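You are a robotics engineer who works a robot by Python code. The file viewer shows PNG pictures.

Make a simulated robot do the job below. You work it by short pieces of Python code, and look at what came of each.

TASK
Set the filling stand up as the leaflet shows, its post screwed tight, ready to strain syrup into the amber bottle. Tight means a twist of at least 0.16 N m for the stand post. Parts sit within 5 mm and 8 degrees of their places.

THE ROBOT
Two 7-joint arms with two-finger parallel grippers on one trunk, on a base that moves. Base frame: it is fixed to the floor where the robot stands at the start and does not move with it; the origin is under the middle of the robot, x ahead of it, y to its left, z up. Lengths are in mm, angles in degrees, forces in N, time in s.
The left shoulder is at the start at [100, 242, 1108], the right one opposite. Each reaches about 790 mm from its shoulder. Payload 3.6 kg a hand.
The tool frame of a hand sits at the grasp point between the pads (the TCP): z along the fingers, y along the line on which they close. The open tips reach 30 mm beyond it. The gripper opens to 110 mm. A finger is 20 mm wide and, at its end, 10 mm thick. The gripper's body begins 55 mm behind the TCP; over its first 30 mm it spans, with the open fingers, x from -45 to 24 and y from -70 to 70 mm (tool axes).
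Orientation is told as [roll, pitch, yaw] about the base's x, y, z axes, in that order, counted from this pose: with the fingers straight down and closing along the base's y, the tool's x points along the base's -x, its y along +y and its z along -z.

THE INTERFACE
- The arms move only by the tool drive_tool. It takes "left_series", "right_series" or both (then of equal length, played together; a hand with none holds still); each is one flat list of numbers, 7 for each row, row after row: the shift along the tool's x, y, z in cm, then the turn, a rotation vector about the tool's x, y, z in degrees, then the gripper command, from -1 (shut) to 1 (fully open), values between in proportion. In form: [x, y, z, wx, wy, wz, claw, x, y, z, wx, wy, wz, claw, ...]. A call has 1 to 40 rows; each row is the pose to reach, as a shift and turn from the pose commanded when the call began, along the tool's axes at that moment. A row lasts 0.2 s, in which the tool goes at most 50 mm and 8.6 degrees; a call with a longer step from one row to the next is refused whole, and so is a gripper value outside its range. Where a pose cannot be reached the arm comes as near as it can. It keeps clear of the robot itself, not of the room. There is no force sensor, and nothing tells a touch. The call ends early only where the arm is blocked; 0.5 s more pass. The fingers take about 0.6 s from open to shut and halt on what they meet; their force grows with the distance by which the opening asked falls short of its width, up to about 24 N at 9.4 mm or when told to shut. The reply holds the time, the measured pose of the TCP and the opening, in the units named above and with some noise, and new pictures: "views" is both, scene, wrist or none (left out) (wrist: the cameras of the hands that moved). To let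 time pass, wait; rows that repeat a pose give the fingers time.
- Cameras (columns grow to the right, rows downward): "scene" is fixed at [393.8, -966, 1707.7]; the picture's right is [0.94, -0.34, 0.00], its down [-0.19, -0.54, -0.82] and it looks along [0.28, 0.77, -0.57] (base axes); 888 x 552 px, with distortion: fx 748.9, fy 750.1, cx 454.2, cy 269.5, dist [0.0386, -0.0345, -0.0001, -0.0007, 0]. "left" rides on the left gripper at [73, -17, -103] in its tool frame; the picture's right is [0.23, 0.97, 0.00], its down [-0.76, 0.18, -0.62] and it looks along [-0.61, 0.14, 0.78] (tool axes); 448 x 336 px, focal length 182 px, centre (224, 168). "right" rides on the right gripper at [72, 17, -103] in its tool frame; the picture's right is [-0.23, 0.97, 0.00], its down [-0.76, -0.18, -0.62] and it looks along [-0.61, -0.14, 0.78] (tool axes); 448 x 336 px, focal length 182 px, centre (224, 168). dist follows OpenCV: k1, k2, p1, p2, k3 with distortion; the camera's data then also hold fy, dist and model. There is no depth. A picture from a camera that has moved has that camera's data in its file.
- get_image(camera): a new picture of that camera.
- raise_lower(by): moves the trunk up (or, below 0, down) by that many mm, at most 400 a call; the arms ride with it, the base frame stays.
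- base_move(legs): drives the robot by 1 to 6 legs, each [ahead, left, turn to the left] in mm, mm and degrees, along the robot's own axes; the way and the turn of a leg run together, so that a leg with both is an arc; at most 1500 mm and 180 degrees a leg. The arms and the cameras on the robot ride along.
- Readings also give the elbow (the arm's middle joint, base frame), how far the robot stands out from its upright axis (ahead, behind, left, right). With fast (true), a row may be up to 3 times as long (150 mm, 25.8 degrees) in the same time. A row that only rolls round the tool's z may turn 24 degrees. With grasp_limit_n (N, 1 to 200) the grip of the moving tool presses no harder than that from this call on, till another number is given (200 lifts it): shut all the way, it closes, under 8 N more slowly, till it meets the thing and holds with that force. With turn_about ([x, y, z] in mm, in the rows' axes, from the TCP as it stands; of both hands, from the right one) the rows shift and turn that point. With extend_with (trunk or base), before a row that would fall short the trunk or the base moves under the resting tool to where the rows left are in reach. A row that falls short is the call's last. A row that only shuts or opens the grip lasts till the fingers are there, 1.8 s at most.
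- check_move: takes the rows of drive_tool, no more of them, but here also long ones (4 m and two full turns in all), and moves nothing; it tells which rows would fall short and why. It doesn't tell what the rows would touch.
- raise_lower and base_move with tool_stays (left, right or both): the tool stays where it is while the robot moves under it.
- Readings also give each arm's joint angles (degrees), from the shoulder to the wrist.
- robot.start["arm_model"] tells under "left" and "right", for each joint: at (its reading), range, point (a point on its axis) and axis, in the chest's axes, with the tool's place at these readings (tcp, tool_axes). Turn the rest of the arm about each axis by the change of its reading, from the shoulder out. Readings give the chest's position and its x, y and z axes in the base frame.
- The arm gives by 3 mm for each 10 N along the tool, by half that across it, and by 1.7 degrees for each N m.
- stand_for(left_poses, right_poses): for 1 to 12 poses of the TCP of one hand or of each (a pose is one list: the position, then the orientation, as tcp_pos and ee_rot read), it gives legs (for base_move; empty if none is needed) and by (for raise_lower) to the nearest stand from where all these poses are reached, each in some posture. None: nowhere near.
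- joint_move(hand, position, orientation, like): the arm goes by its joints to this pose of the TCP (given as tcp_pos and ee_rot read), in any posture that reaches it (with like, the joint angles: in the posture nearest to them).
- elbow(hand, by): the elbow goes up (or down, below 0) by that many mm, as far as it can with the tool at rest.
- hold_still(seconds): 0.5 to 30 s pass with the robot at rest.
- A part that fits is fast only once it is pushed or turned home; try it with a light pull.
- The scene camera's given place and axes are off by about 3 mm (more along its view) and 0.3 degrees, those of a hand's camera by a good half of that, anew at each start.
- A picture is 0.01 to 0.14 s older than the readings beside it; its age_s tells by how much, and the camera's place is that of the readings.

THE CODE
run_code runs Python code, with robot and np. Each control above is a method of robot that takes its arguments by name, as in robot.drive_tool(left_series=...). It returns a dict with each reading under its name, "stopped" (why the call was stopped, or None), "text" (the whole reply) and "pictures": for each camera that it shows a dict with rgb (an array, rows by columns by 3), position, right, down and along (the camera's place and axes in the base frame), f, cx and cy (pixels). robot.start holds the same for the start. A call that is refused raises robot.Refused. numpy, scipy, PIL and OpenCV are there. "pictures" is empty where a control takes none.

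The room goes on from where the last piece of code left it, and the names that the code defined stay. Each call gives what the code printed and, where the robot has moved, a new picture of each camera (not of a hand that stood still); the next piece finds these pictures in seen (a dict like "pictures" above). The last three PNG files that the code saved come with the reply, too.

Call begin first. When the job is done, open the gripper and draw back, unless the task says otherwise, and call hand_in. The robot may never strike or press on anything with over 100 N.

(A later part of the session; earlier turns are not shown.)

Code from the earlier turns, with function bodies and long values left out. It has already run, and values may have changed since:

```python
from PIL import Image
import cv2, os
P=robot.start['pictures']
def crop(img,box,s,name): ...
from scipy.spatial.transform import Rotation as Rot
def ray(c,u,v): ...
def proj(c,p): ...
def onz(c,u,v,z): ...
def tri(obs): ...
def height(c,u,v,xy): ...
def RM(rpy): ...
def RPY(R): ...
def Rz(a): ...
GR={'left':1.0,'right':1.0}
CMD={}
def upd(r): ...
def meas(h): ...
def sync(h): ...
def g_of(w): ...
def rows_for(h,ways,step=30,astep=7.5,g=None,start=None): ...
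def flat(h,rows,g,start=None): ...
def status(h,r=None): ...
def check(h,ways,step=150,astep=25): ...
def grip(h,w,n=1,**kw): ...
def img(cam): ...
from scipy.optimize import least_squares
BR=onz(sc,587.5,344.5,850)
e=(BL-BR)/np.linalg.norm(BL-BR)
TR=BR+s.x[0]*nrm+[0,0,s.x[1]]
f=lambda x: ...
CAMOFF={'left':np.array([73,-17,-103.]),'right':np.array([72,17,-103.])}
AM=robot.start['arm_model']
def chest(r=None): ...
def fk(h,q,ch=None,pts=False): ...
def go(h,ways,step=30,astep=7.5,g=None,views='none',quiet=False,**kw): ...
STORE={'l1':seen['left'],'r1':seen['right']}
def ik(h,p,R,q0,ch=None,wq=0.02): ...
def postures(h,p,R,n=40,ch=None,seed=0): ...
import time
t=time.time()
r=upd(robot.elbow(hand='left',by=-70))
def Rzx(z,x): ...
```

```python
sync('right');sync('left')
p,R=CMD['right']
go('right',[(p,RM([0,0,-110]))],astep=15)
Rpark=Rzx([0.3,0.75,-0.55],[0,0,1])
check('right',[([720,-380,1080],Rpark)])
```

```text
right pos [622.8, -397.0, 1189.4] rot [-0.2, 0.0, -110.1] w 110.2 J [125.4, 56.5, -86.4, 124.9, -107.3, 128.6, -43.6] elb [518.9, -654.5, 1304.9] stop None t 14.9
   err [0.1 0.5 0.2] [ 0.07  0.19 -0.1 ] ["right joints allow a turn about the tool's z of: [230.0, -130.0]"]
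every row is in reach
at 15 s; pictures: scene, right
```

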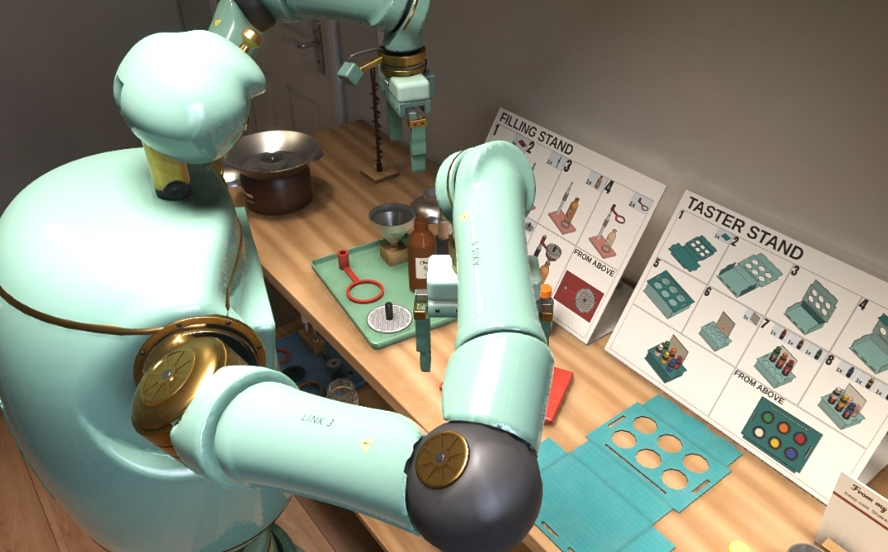

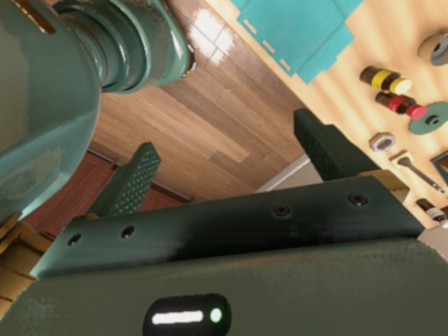

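```python
Rpark=Rzx([0.0,0.92,-0.38],[0,0,1])
check('right',[([720,-380,1100],Rzx([0.3,0.75,-0.55],[0,0,1])),([790,-330,1020],Rpark)])
go('right',[([720,-380,1100],Rzx([0.3,0.75,-0.55],[0,0,1])),([790,-330,1020],Rpark)])
```

```text
every row is in reach
right pos [790.2, -330.7, 1020.8] rot [-0.5, 67.5, -90.5] w 110.2 J [73.2, 53.1, -75.2, 88.3, -55.8, 66.4, -99.0] elb [536.9, -643.5, 1125.9] stop None t 17.8
   err [ 0.2 -0.7  0.8] [-0.06  0.19 -0.04] ["right joints allow a turn about the tool's z of: [310.0, -70.0]"]
at 18 s; pictures: scene, right
```

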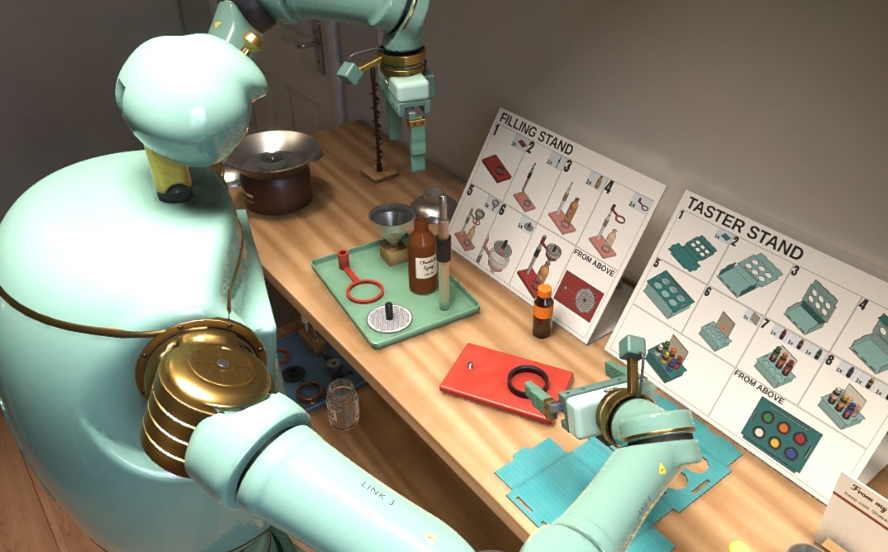

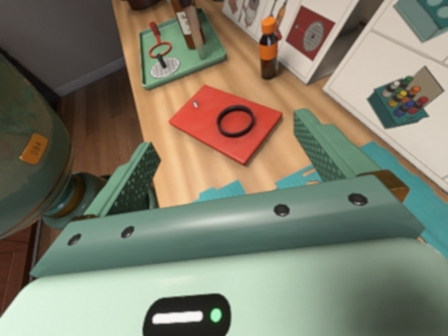

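```python
STORE['r2']=seen['right']
R=RM([0,-28,12]); p=np.array([820,70,1190.])-R@CAMOFF['left']
check('left',[(p+[-60,0,80],R),(p,R)])
r=go('left',[(p+[-60,0,80],R),(p,R)],views='both')
c=r['pictures']['left'];STORE['l2']=c
crop(np.ascontiguousarray(c['rgb'][::-1,::-1]),(60,120,400,336),4,'a.png')
```

```text
every row is in reach
left pos [923.9, 110.0, 1133.4] rot [-0.3, -27.8, 12.1] w 110.5 J [118.8, 37.4, -109.0, 77.2, 110.2, -83.6, 76.6] elb [586.9, 242.5, 1299.0] stop None t 21.1
   err [-2.91 -0.08  0.07] [-0.3   0.14 -0.04] ["left joints allow a turn about the tool's z of: [250.0, -110.0]"]
at 21 s; pictures: scene, left, a.png
```

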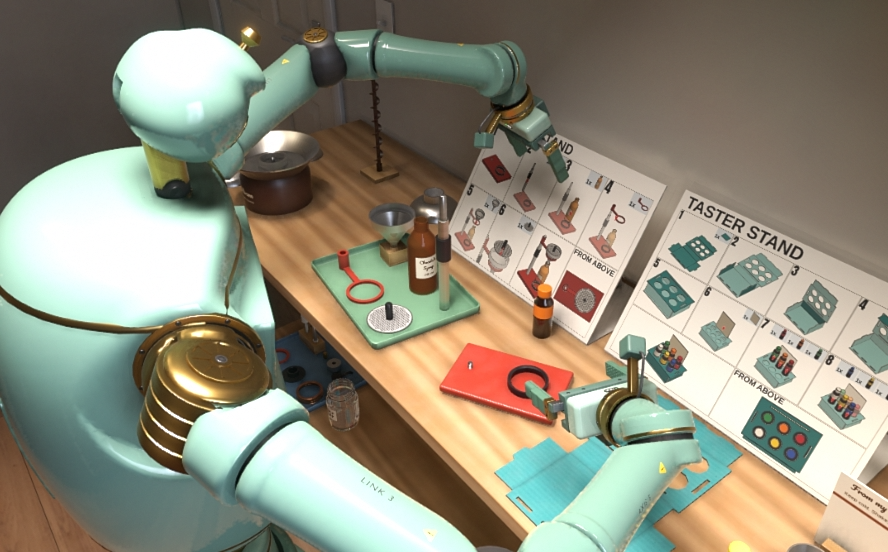

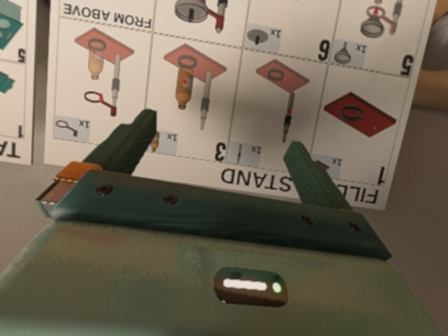

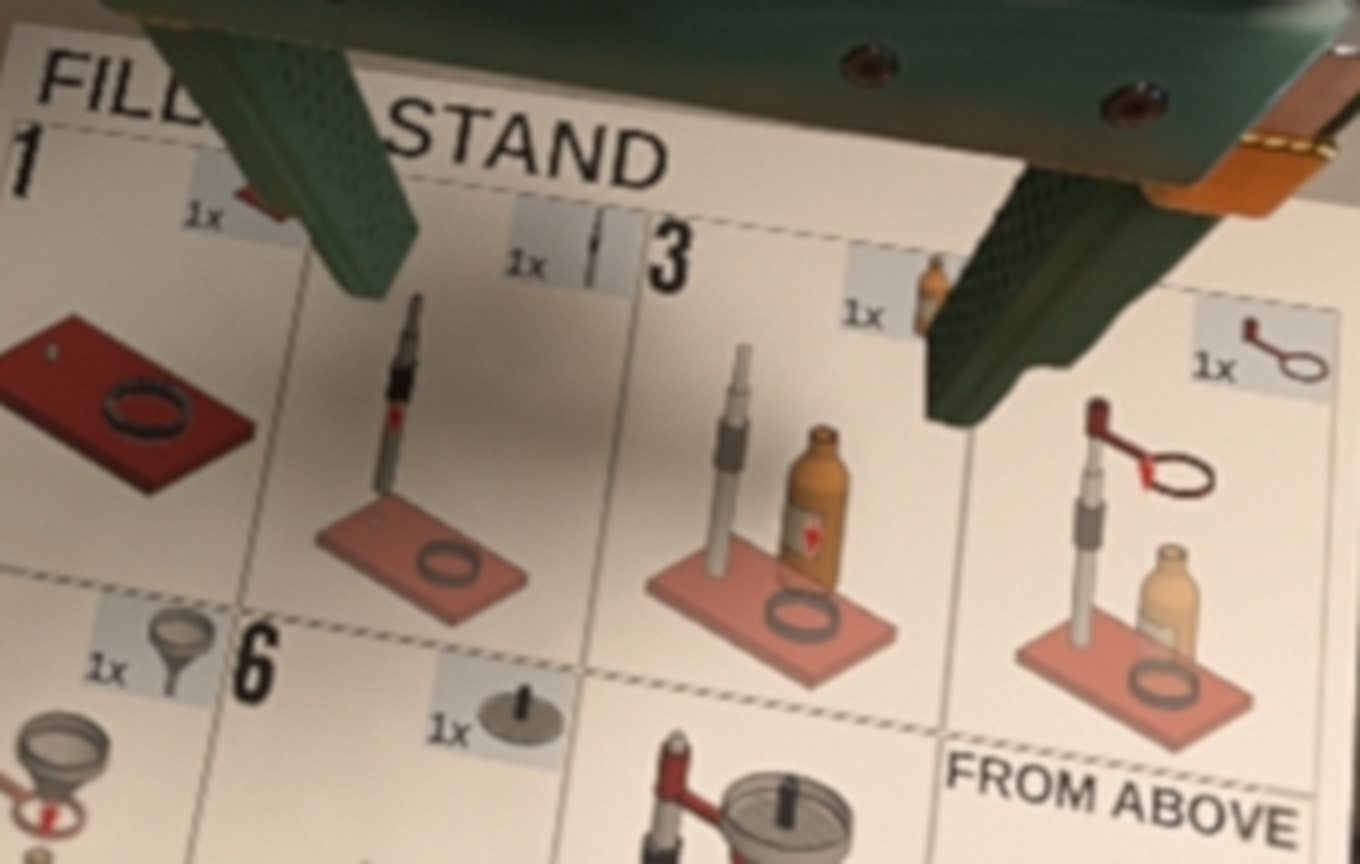

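```python
R=RM([0,-8,15]); p=np.array([828,50,1160.])-R@CAMOFF['left'];print(p)
r=go('left',[(p,R)],views='both')
c=r['pictures']['left'];STORE['l3']=c
crop(np.ascontiguousarray(c['rgb'][::-1,::-1]),(60,140,400,336),4,'a.png')
```

```text
[ 907.27   88.84 1068.16]
left pos [905.7, 86.7, 1069.5] rot [-0.1, -8.0, 14.7] w 110.5 J [111.6, 29.3, -109.0, 62.8, 129.8, -95.5, 74.8] elb [618.1, 200.2, 1272.4] stop None t 22.2
   err [-1.57 -2.14  1.34] [-0.1  -0.03 -0.31] ["left joints allow a turn about the tool's z of: [260.0, -110.0]"]
at 22 s; pictures: scene, left, a.png
```

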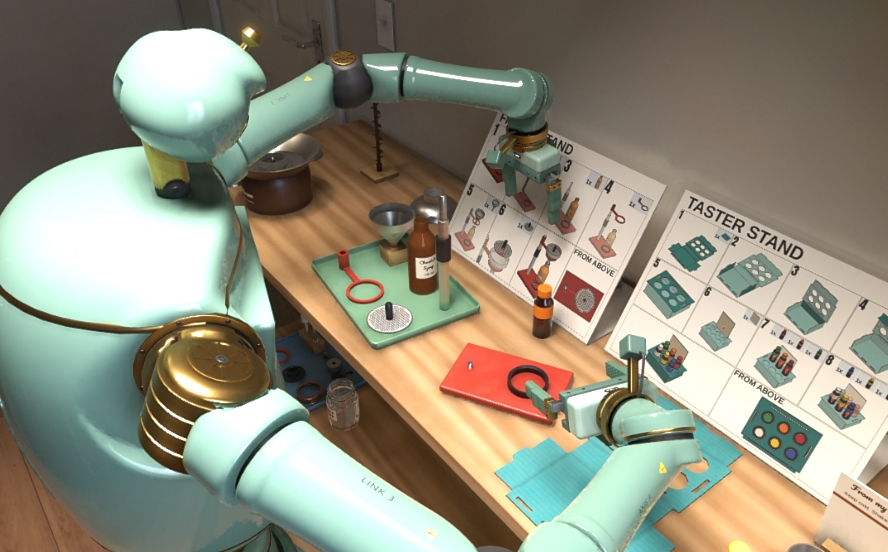

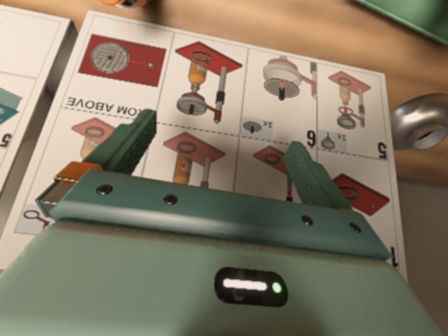

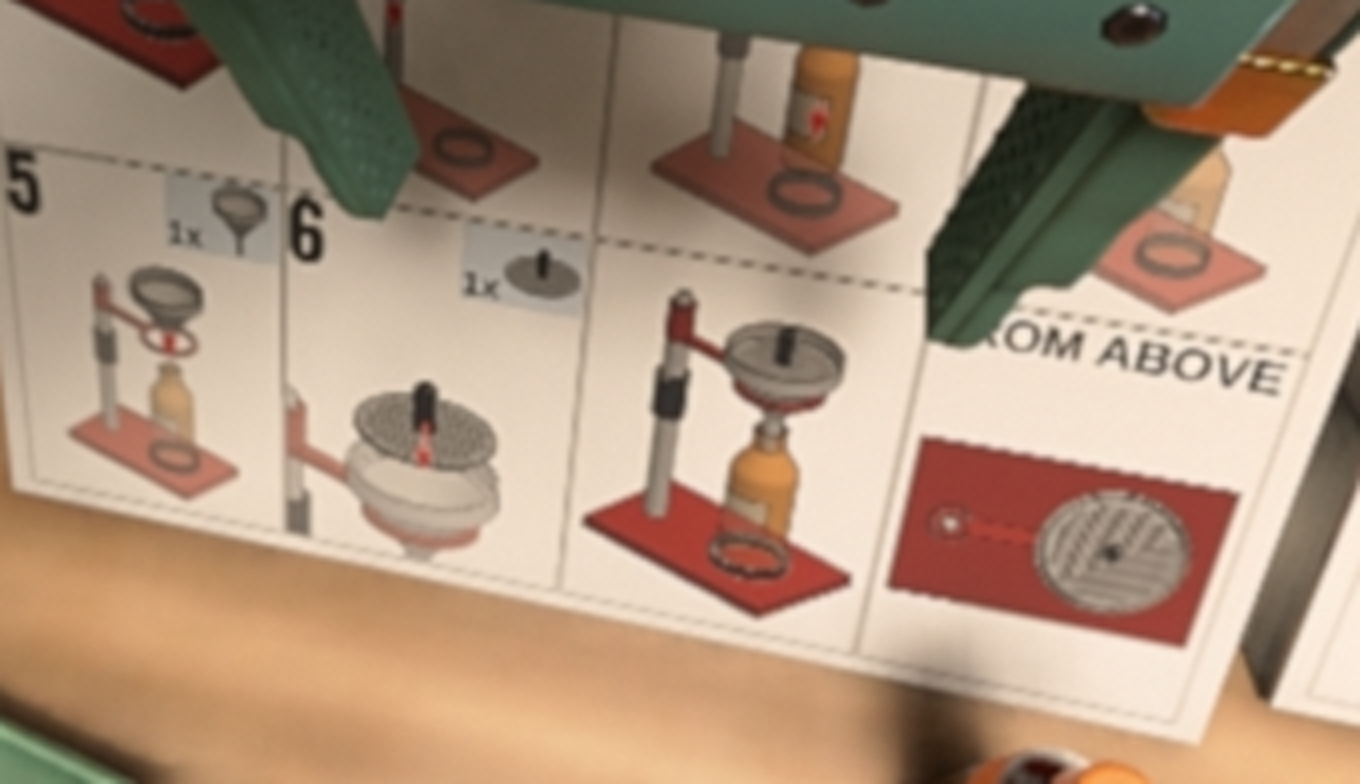

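```python
VIEWS=[]
def snap(h,tag='',n=1):
    r=upd(robot.hold_still(seconds=0.5))
    cs=[img(h) for i in range(n)]
    c=dict(cs[0]); 
    if n>1:
        c['rgb']=np.mean([x['rgb'].astype(float) for x in cs],0).round().astype(np.uint8)
        for k in ['position','right','down','along']: c[k]=np.mean([x[k] for x in cs],0)
    c['tag']=tag;c['hand']=h
    if h!='scene': c['tcp'],c['R']=meas(h)
    VIEWS.append(c); return c
go('left',[([880,87,1170],RM([0,0,10]))],quiet=True)
cs=[]
for p,yaw in [([735,87,1150],0),([749,75,1150],80),([749,100,1150],-80)]:
    go('left',[(p,RM([0,0,yaw]))],astep=8)
    cs.append(snap('left','post',3))
def tile(cs,box,s,name,cols=None):
    ims=[cv2.resize(c['rgb'][box[1]:box[3],box[0]:box[2]],None,fx=s,fy=s,interpolation=cv2.INTER_CUBIC) for c in cs]
    Image.fromarray(np.vstack(ims) if cols is None else np.hstack(ims)).save(name)
for c,n in zip(cs,'abc'): crop(c['rgb'],(0,0,448,210),3,n+'.png')
```

```text
left pos [732.6, 88.6, 1150.4] rot [-0.4, -0.4, 0.0] w 110.5 J [132.3, 49.9, -111.9, 104.6, 147.7, -109.3, 85.4] elb [526.7, 291.1, 1328.5] stop None t 24.9
   err [-2.4  1.6  0.4] [-0.4 -0.4 -0. ] ["left joints allow a turn about the tool's z of: [290.0, -110.0]"]
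left pos [746.2, 75.8, 1151.1] rot [-0.3, 0.2, 80.0] w 110.5 J [144.0, 40.4, -130.6, 101.0, 150.7, -94.0, 152.8] elb [525.8, 255.2, 1377.9] stop None t 27.8
   err [-2.8  0.8  1.1] [-0.25 -0.26  0.  ] ["left joints allow a turn about the tool's z of: [360.0, -30.0]"]
left pos [749.1, 98.8, 1151.0] rot [0.0, 0.0, -80.3] w 110.5 J [116.5, 51.0, -92.0, 100.1, 148.3, -125.1, 13.7] elb [544.8, 296.1, 1281.8] stop None t 32.7
   err [ 0.1 -1.2  1. ] [ 0.   0.  -0.3] ["left joints allow a turn about the tool's z of: [210.0, -190.0]"]
at 33 s; pictures: scene, left, a.png, b.png, c.png
```

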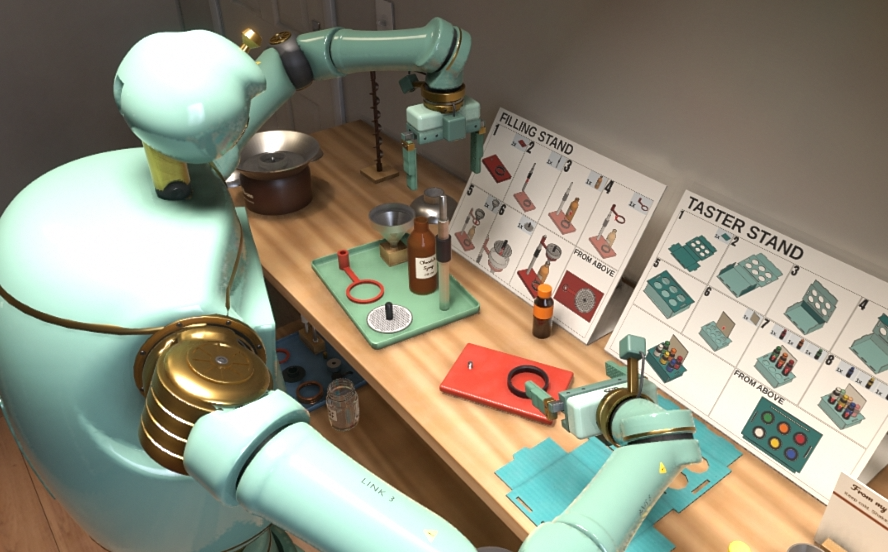

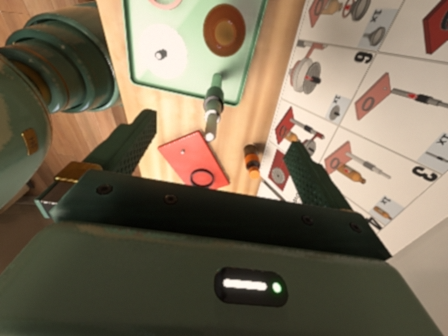

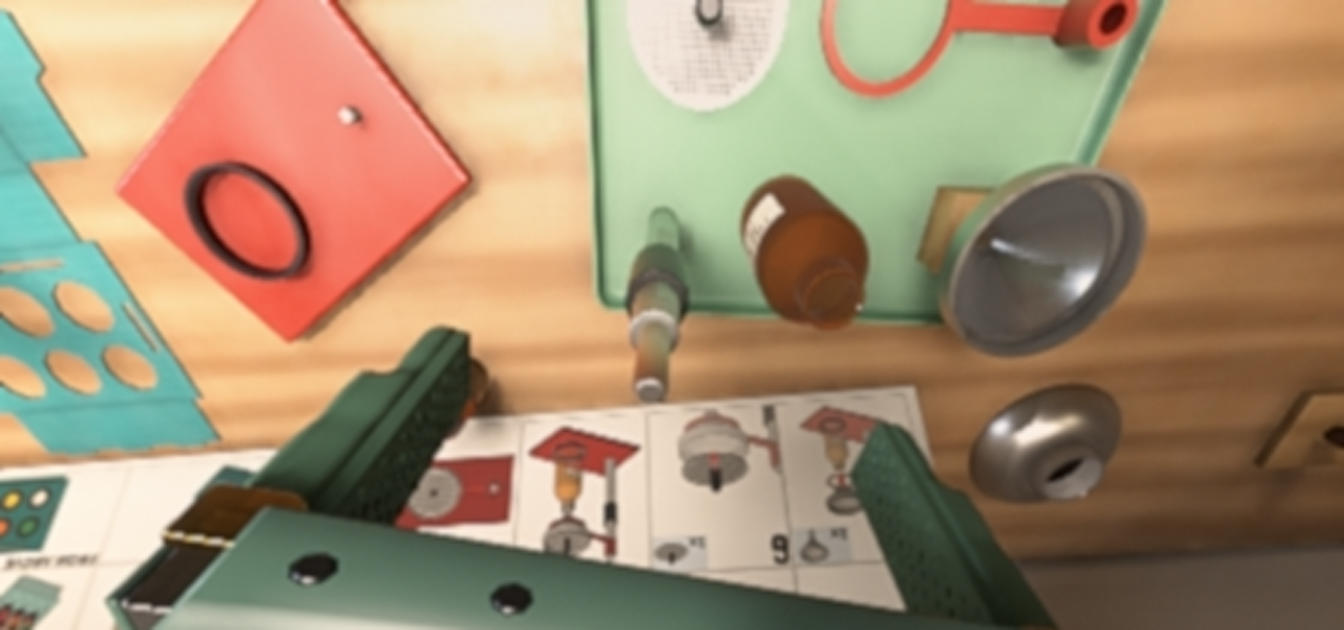

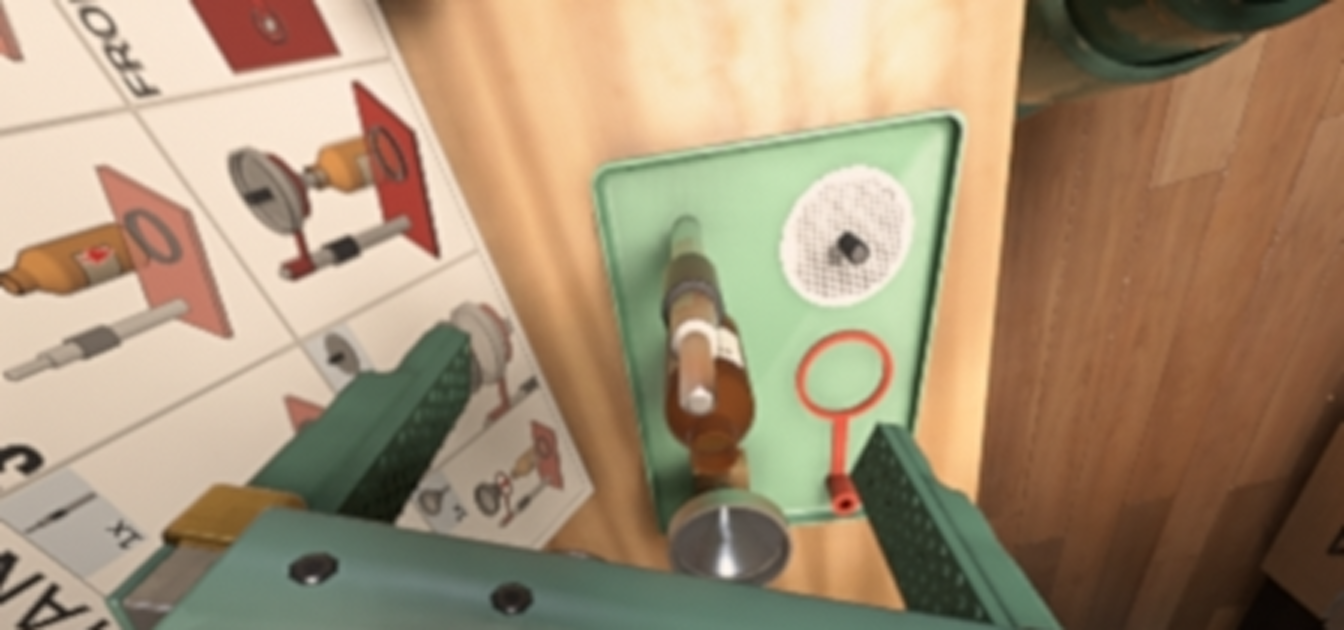

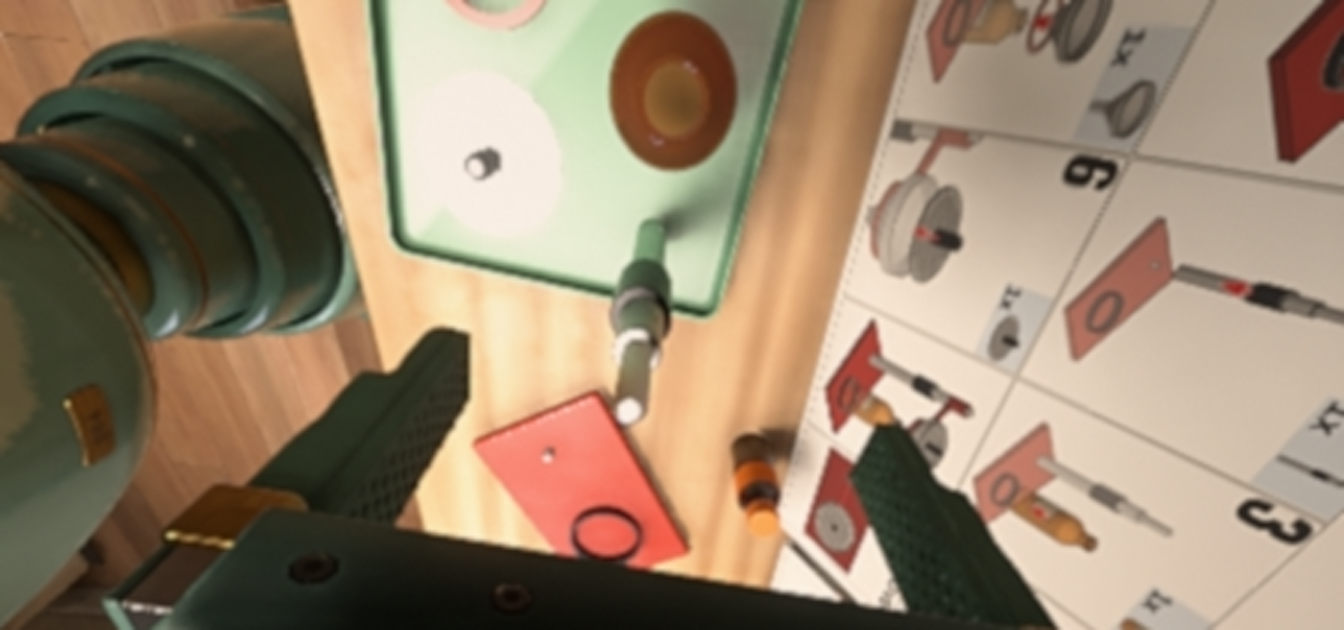

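```python
a,b,c=cs
print('post top',tri([(a,650/3,389/3),(b,698/3,399/3),(c,629/3,410/3)]))
print('knob',tri([(a,709/3,12/3),(b,856/3,252/3),(c,477/3,168/3)]))
print('stud',tri([(a,347/3,116/3),(c,547/3,457/3)]))
print('bottle top',tri([(a,832/3,296/3),(b,717/3,456/3),(c,676/3,100/3)]))
print('funnel top',tri([(a,1047/3,262/3),(b,730/3,547/3)]))
print('sleeve top',tri([(a,1114/3,17/3),(b,845/3,503/3)]))
print('corner',tri([(a,470/3,179/3),(c,599/3,392/3)]),tri([(a,290/3,342/3),(c,689/3,549/3)]))
def circ(cen,r,n=48,R=None):
    t=np.linspace(0,2*np.pi,n+1); q=np.stack([r*np.cos(t),r*np.sin(t),0*t],1)
    if R is not None: q=q@R.T
    return np.array(cen,float)+q
def over(c,box,s,curves,pts=(),col=(0,255,255)):
    x0,y0,x1,y1=box
    im=cv2.resize(c['rgb'][y0:y1,x0:x1],None,fx=s,fy=s,interpolation=cv2.INTER_CUBIC).copy()
    for cv in curves:
        uv=(proj(c,cv)-[x0,y0])*s-0.5
        cv2.polylines(im,[np.round(uv*16).astype(np.int32)],False,col,1,cv2.LINE_AA,4)
    for p in pts:
        uv=(proj(c,p)[0]-[x0,y0])*s-0.5; cv2.drawMarker(im,(int(round(uv[0])),int(round(uv[1]))),(0,0,255),cv2.MARKER_CROSS,9,1)
    return im
def boxat(c,p,w,h):
    u,v=proj(c,p)[0];H,W=c['rgb'].shape[:2]
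    x0=int(np.clip(round(u-w/2),0,W-w));y0=int(np.clip(round(v-h/2),0,H-h));return (x0,y0,x0+w,y0+h)
def save(ims,name,v=False):
    Image.fromarray((np.vstack if v else np.hstack)(ims)).save(name)
pt=tri([(a,650/3,389/3),(b,698/3,399/3),(c,629/3,410/3)])[0]
X,Y=pt[:2];zt=pt[2]
def postm(X,Y,zt): return [circ([X,Y,zt],6),circ([X,Y,zt-47],9.5),circ([X,Y,zt-81],13),circ([X,Y,zt-126],13),circ([X,Y,zt-235],9.5)]
sc=snap('scene','s',4)
save([over(k,boxat(k,[X,Y,1020],36,90),9,postm(X,Y,zt)) for k in cs]+[over(sc,boxat(sc,[X,Y,975],40,135),6,postm(X,Y,zt))],'a.png')
```

```text
post top (array([ 739.99,   83.05, 1097.26]), [1.3, 1.1, 1.4])
knob (array([635.9 ,  83.5 , 894.56]), [1.7, 1.5, 0.2])
stud (array([723.06, -97.81, 886.19]), [0.8, 0.8])
bottle top (array([ 722.05,  159.21, 1010.57]), [1.1, 2.2, 2.9])
funnel top (array([693.93, 282.14, 948.5 ]), [0.8, 0.8])
sleeve top (array([591.93, 280.45, 889.93]), [1.0, 1.0])
corner (array([744.48, -39.34, 860.68]), [1.5, 1.5]) (array([ 882.61, -169.84,  859.09]), [0.6, 0.6])
at 34 s; pictures: scene, a.png
```

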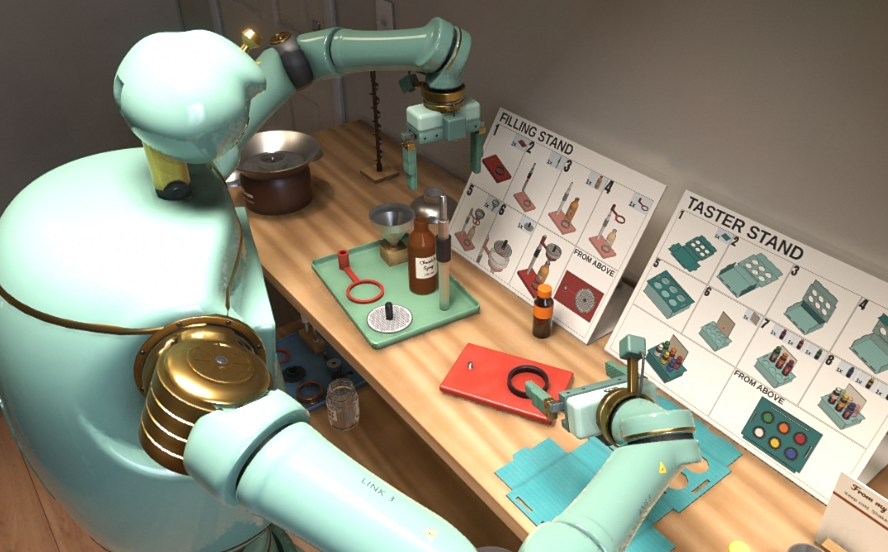

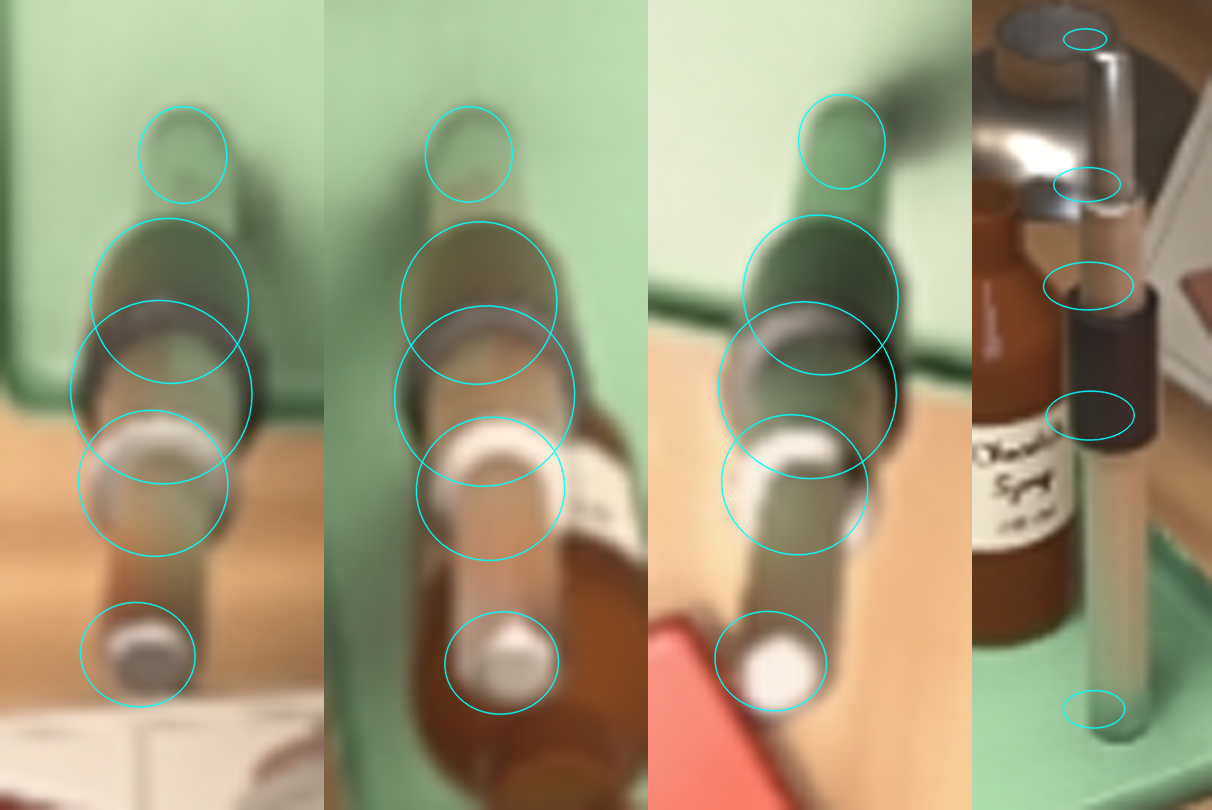

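```python
L=[img('left') for i in range(8)]
print(np.array([x['position'] for x in L]),np.array([x['along'] for x in L]).std(0)*57.3)
T=[]
for i in range(6):
    r=upd(robot.hold_still(seconds=0.5)); T.append(r['left_tcp_pos']+r['left_ee_rot']+r['left_joint angles'])
print(np.array(T))
print(L[0]['position'], meas('left')[0]+meas('left')[1]@CAMOFF['left'])
print(np.abs(L[0]['rgb'].astype(float)-L[1]['rgb']).mean())
```

```text
[[ 720.   167.8 1254.9]
 [ 720.   167.8 1254.9]
 [ 720.   167.8 1254.9]
 [ 720.   167.8 1254.9]
 [ 720.   167.8 1254.9]
 [ 720.   167.8 1254.9]
 [ 720.   167.8 1254.9]
 [ 720.   167.8 1254.9]] [0. 0. 0.]
[[ 749.3   98.9 1151.     0.    -0.1  -80.1  116.5   51.   -92.1  100.1  148.3 -125.    13.9]
 [ 749.3   98.9 1151.     0.    -0.1  -80.1  116.5   51.   -92.1  100.1  148.3 -125.    13.9]
 [ 749.3   98.9 1151.     0.    -0.1  -80.1  116.5   51.   -92.1  100.1  148.3 -125.    13.9]
 [ 749.3   98.9 1151.     0.    -0.1  -80.1  116.5   51.   -92.1  100.1  148.3 -125.    13.9]
 [ 749.3   98.9 1151.1    0.    -0.1  -80.1  116.5   51.   -92.1  100.1  148.3 -125.    13.9]
 [ 749.3   98.9 1151.     0.    -0.1  -80.1  116.5   51.   -92.1  100.1  148.3 -125.    13.9]]
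[ 720.   167.8 1254.9] [ 719.97  168.07 1253.87]
4.3355809771825395
at 37 s; pictures: scene
```

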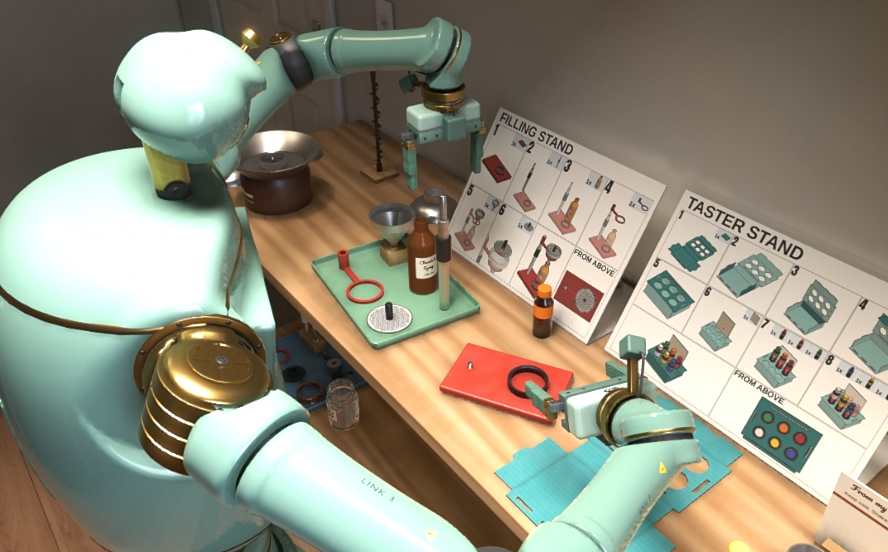

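```python
np.set_printoptions(precision=3,suppress=True,linewidth=170)
def CM(c): 
    M=np.array([c['right'],c['down'],c['along']],float).T
    U,_,Vt=np.linalg.svd(M); return U@Vt
for k in cs:
    print(k['R'].T@(k['position']-k['tcp']), np.degrees(Rot.from_matrix(k['R'].T@CM(k)).as_rotvec()))
for h in ['left','right']:
    k=P[h];Rr=RM(robot.start[h+'_ee_rot'])
    print(h,Rr.T@(k['position']-robot.start[h+'_tcp_pos']), np.degrees(Rot.from_matrix(Rr.T@CM(k)).as_rotvec()))
up=(TR-BR)/np.linalg.norm(TR-BR)
def rectify(c,O,ex,ey,W,H,res=1.0):
    xs,ys=np.meshgrid(np.arange(0,W,res),np.arange(0,H,res))
    Pw=O+xs[...,None]*ex+ys[...,None]*ey
    uv=proj(c,Pw.reshape(-1,3)).reshape(xs.shape+(2,))-0.5
    front=((Pw-c['position'])@c['along'])>10
    im=cv2.remap(c['rgb'],uv[...,0].astype(np.float32),uv[...,1].astype(np.float32),cv2.INTER_CUBIC)
    im[~front]=0
    return im
O=TR+430*e+np.array([-8,-3,0]);ex=-e;ey=-up
ims=[rectify(k,O,ex,ey,440,320) for k in [sc,STORE['l2'],STORE['l3'],a,b,c]]
save([np.hstack(ims[:3]),np.hstack(ims[3:])],'a.png',True)
```

```text
[  71.82   -15.28  -102.899] [-32.431 -25.905  73.713]
[  72.576  -18.133 -102.454] [-32.585 -25.698  73.683]
[  72.683  -17.046 -103.927] [-32.532 -25.745  73.58 ]
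left [  74.653  -14.857 -104.826] [-32.395 -25.873  73.952]
right [  73.567   16.783 -105.015] [-27.412 -34.742  98.717]
at 37 s; pictures: a.png
```

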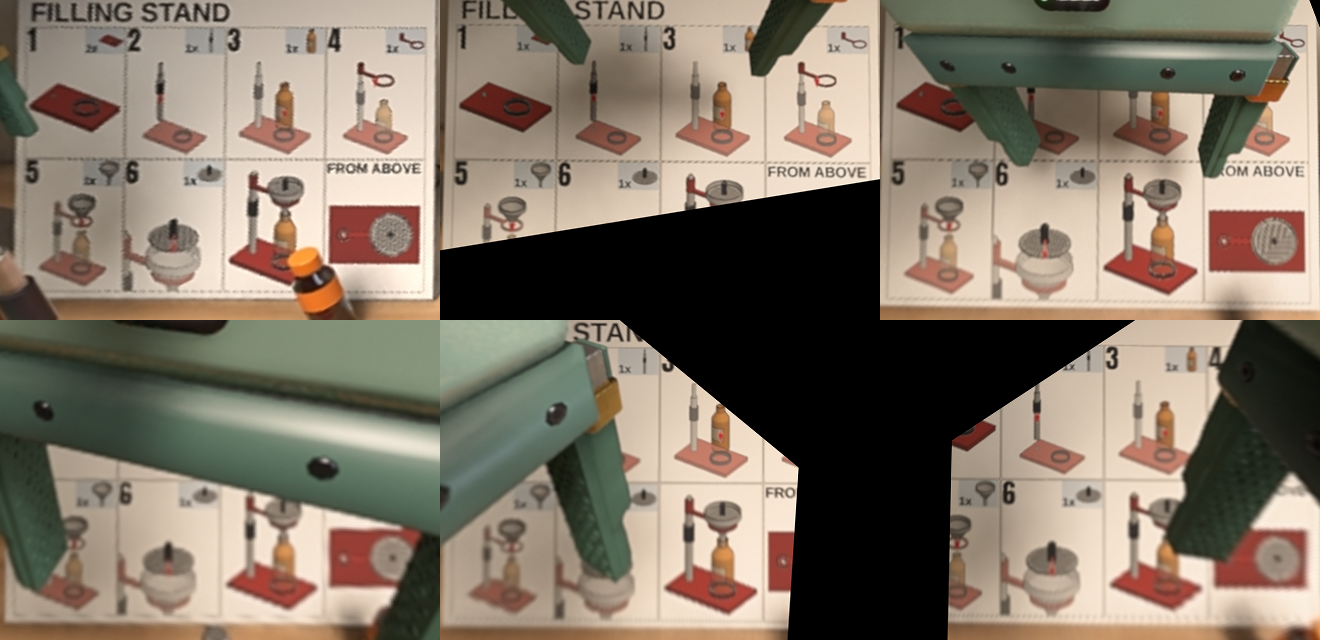

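```python
more=[]
for p,rpy in [([690,200,1150],[0,0,-60]),([670,200,1150],[0,0,10]),([760,-60,1160],[0,0,10]),([765,-100,1050],[0,0,0]),([740,-120,1000],[0,0,-40])]:
    if p[2]<1100 and CMD['left'][0][2]>1100: pass
    r=go('left',[(p,RM(rpy))],astep=8)
    if r['odd']: break
    more.append(snap('left','m',3))
save([cv2.resize(k['rgb'][:210],None,fx=2,fy=2,interpolation=cv2.INTER_CUBIC) for k in more[:3]],'a.png',True)
save([cv2.resize(k['rgb'][:210],None,fx=3,fy=3,interpolation=cv2.INTER_CUBIC) for k in more[3:]],'b.png',True)
```

```text
left pos [690.8, 198.5, 1147.9] rot [0.0, -0.3, -59.9] w 110.5 J [123.4, 70.5, -97.2, 109.7, 151.0, -129.6, 26.9] elb [456.9, 359.1, 1265.9] stop None t 38.0
   err [ 0.8 -1.5 -2.1] [-0.26 -0.15  0.1 ] ["left joints allow a turn about the tool's z of: [220.0, -160.0]"]
left pos [669.9, 200.3, 1149.3] rot [-0.3, 0.0, 10.0] w 110.5 J [135.1, 72.8, -109.2, 113.8, 151.5, -126.0, 95.1] elb [438.0, 363.3, 1274.7] stop None t 40.6
   err [-0.1  0.3 -0.7] [-0.295 -0.052  0.   ] ["left joints allow a turn about the tool's z of: [290.0, -90.0]"]
left pos [760.6, -62.0, 1160.9] rot [-0.3, 0.1, 9.7] w 110.5 J [125.8, 25.0, -104.1, 90.4, 150.2, -107.6, 105.8] elb [601.2, 179.7, 1344.1] stop None t 43.6
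   err [ 0.6 -2.   0.9] [-0.313  0.047 -0.3  ] ["left joints allow a turn about the tool's z of: [320.0, -90.0]"]
left pos [765.7, -100.3, 1047.6] rot [0.0, 0.2, 0.0] w 110.5 J [111.3, 20.0, -103.8, 91.2, 133.0, -97.3, 97.8] elb [633.8, 155.8, 1277.0] stop None t 45.3
   err [ 0.7 -0.3 -2.4] [-0.   0.2 -0. ] ["left joints allow a turn about the tool's z of: [310.0, -110.0]"]
left pos [739.6, -121.8, 998.9] rot [0.0, -0.2, -40.4] w 110.5 J [101.0, 19.4, -98.5, 96.4, 123.0, -98.8, 66.2] elb [642.5, 152.7, 1225.5] stop None t 47.2
   err [-0.4 -1.8 -1.1] [-0.129 -0.153 -0.4  ] ["left joints allow a turn about the tool's z of: [270.0, -140.0]"]
at 48 s; pictures: scene, left, a.png, b.png
```

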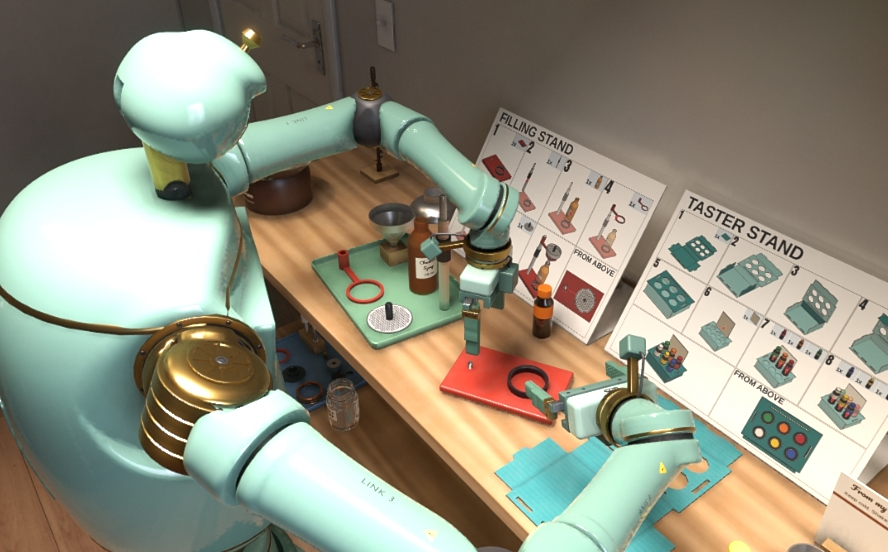

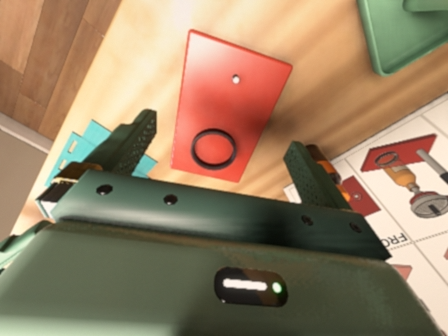

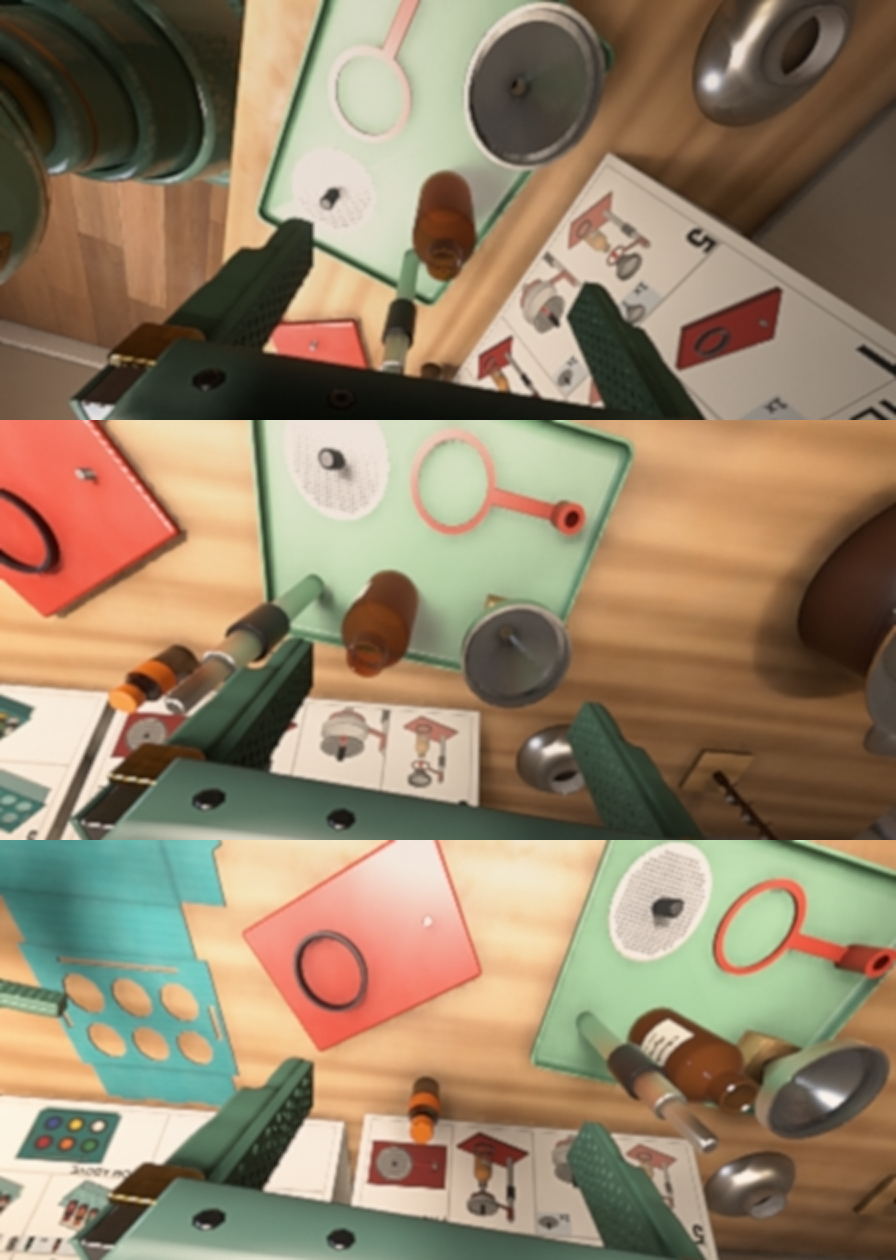

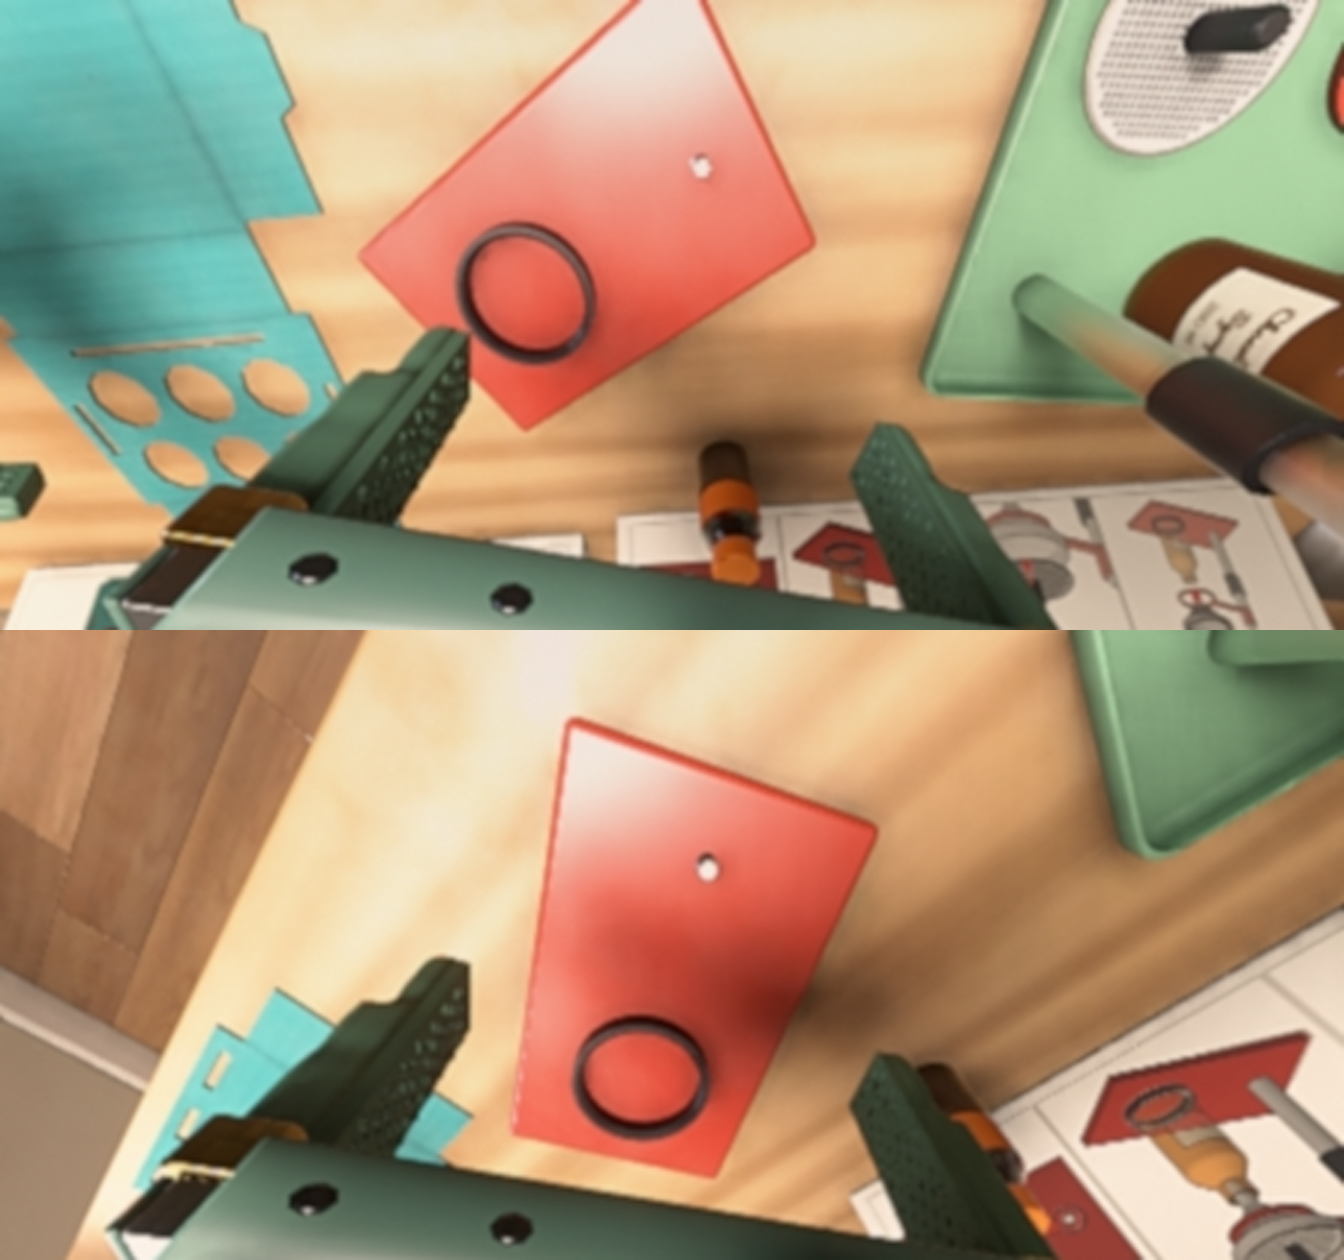

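```python
for k in ['l1','l2','l3']: STORE[k]['hand']='left'
for k in ['r1','r2']: STORE[k]['hand']='right'
sc['hand']='scene'
ALL=[sc,STORE['l2'],STORE['l3'],a,b,c]+more+[STORE['l1'],STORE['r1'],STORE['r2']]
# gripper masks
def gmask(h):
    m=np.ones((336,448),np.uint8)
    if h=='left': poly=[(0,230),(30,200),(50,170),(110,120),(140,104),(162,106),(162,140),(140,170),(295,186),(278,155),(292,135),(310,140),(345,180),(400,255),(448,290),(448,336),(0,336)]
    else: poly=[(0,290),(30,265),(85,200),(105,165),(145,135),(166,150),(145,205),(315,180),(288,130),(290,104),(315,106),(380,160),(415,190),(430,235),(448,245),(448,336),(0,336)]
    cv2.fillPoly(m,[np.array(poly,np.int32)],0); return m
GM={h:gmask(h) for h in ['left','right']}
def patch(c,p,ex,ey,half,res):
    g=np.arange(-half,half+1e-6,res); xs,ys=np.meshgrid(g,g)
    Pw=p+xs[...,None]*ex+ys[...,None]*ey
    if ((Pw-c['position'])@c['along']).min()<20: return None
    uv=proj(c,Pw.reshape(-1,3)).reshape(xs.shape+(2,))-0.5
    H,W=c['rgb'].shape[:2]
    if uv.min()<0 or uv[...,0].max()>W-1 or uv[...,1].max()>H-1: return None
    if c['hand']!='scene' and GM[c['hand']][uv[...,1].round().astype(int),uv[...,0].round().astype(int)].mean()<0.97: return None
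    im=cv2.remap(c['rgb'],uv[...,0].astype(np.float32),uv[...,1].astype(np.float32),cv2.INTER_CUBIC).astype(np.float32)
    area=np.linalg.svd(np.stack([uv[0,-1]-uv[0,0],uv[-1,0]-uv[0,0]]))[1][-1]/(2*half)
    return cv2.GaussianBlur(im,(0,0),1.0/res),area
def match(views,p,ex,ey,half=16,srch=11,res=0.5,thr=0.85):
    T=[(i,patch(v,p,ex,ey,half,res)) for i,v in enumerate(views)]
    T=[(i,t) for i,t in T if t is not None]
    if len(T)<2: return []
    best=[]
    for i0,t0 in sorted(T,key=lambda x:-x[1][1])[:3]:
        out=[]
        for i,t in T:
            if t[1]<0.25: continue
            S=patch(views[i],p,ex,ey,half+srch,res)
            s_=srch
            if S is None: s_=5;S=patch(views[i],p,ex,ey,half+s_,res)
            if S is None: continue
            m=cv2.matchTemplate(S[0],t0[0],cv2.TM_CCOEFF_NORMED)
            _,mx,_,(x,y)=cv2.minMaxLoc(m)
            if mx<thr or min(x,y)<1 or max(x,y)>m.shape[0]-2: continue
            dx=0.5*(m[y,x-1]-m[y,x+1])/(m[y,x-1]-2*mx+m[y,x+1]);dy=0.5*(m[y-1,x]-m[y+1,x])/(m[y-1,x]-2*mx+m[y+1,x])
            q=p+((x+dx)*res-s_)*ex+((y+dy)*res-s_)*ey
            out.append((i,*proj(views[i],q)[0]))
        if len(out)>len(best): best=out
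    return best
seeds=[]
for x,y in [(90,105),(60,103),(32,174),(133,174),(100,175),(205,175),(88,210),(70,270),(85,235),(175,235),(172,262),(255,185),(290,190),(255,250),(290,225),(350,232),(392,232),(365,172),(400,172),(160,88),(175,135),(272,135),(282,100),(378,78),(385,135),(235,45),(200,42),(305,42),(410,42),(150,15),(100,15),(35,45)]:
    seeds.append((O+x*ex+y*ey,ex,ey,16))
EX,EY=np.array([1.,0,0]),np.array([0,1.,0])
for p in [(744,-39,860),(882,-170,860),(803,-253,860),(662,-123,860)]: seeds.append((np.array(p,float),EX,EY,12))
seeds+= [(np.array([797,-168,870.]),EX,EY,38),(np.array([612,177,856.]),EX,EY,36),(np.array([592,280,890.]),EX,EY,9)]
tr=[];
for p,e1,e2,hf in seeds:
    m=match(ALL,p,e1,e2,hf,thr=0.85 if hf!=36 else 0.7)
    if len(m)>=3: tr.append((p,m))
    print(np.round(p),[i for i,_,_ in m])
im=rectify(more[2],np.array([650,-500,850.]),EX,EY,350,300,0.5);save([im,rectify(sc,np.array([650,-500,850.]),EX,EY,350,300,0.5)],'a.png')
```

```text
[ 929.  255. 1025.] [0, 1]
[ 920.  283. 1026.] [0, 1, 6]
[879. 299. 964.] [0, 1, 2, 6]
[911. 203. 964.] [0, 1, 5]
[900. 234. 963.] [0, 1, 5]
[933. 135. 963.] [0, 1, 2, 5]
[880. 240. 933.] [0, 1, 2, 9, 11]
[847. 248. 880.] [2, 4, 7, 9]
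[867. 240. 911.] [2, 4, 9]
[896. 154. 911.] [0, 2, 3, 5, 11]
[882. 153. 887.] [0, 2, 3, 5, 6, 7, 11]
[944.  86. 955.] [0, 2, 4]
[953.  52. 950.] [0, 2, 4]
[914.  76. 898.] [0, 2, 3, 4, 5, 8, 10, 11]
[937.  47. 920.] [0, 2, 3, 4, 8, 10, 11, 12]
[952. -11. 913.] [0, 2, 11]
[966. -51. 913.] [0, 2, 5, 8]
[985. -17. 966.] []
[996. -50. 966.] [0, 2]
[ 959.  191. 1039.] [0, 1]
[942. 169. 998.] [0, 1, 5]
[972.  77. 998.] [0, 1, 2, 4]
[ 992.   73. 1029.] [0, 1]
[1032.  -15. 1048.] [0, 1]
[1008.  -30.  998.] [0, 1]
[1002.  126. 1077.] [0, 1]
[ 992.  160. 1080.] [1]
[1026.   60. 1080.] [0]
[1059.  -39. 1080.] [0, 1]
[ 989.  211. 1103.] []
[ 973.  259. 1103.] [0, 6]
[ 939.  316. 1077.] [0, 1]
[744. -39. 860.] [0, 3, 8, 9, 10, 11, 12]
[ 882. -170.  860.] [3, 7, 9]
[ 803. -253.  860.] [3, 8, 9, 11]
[ 662. -123.  860.] [0, 11, 12]
[ 797. -168.  870.] [3, 8, 10]
[612. 177. 856.] [0, 4, 8, 11]
[592. 280. 890.] [0, 7, 11]
at 48 s; pictures: a.png
```

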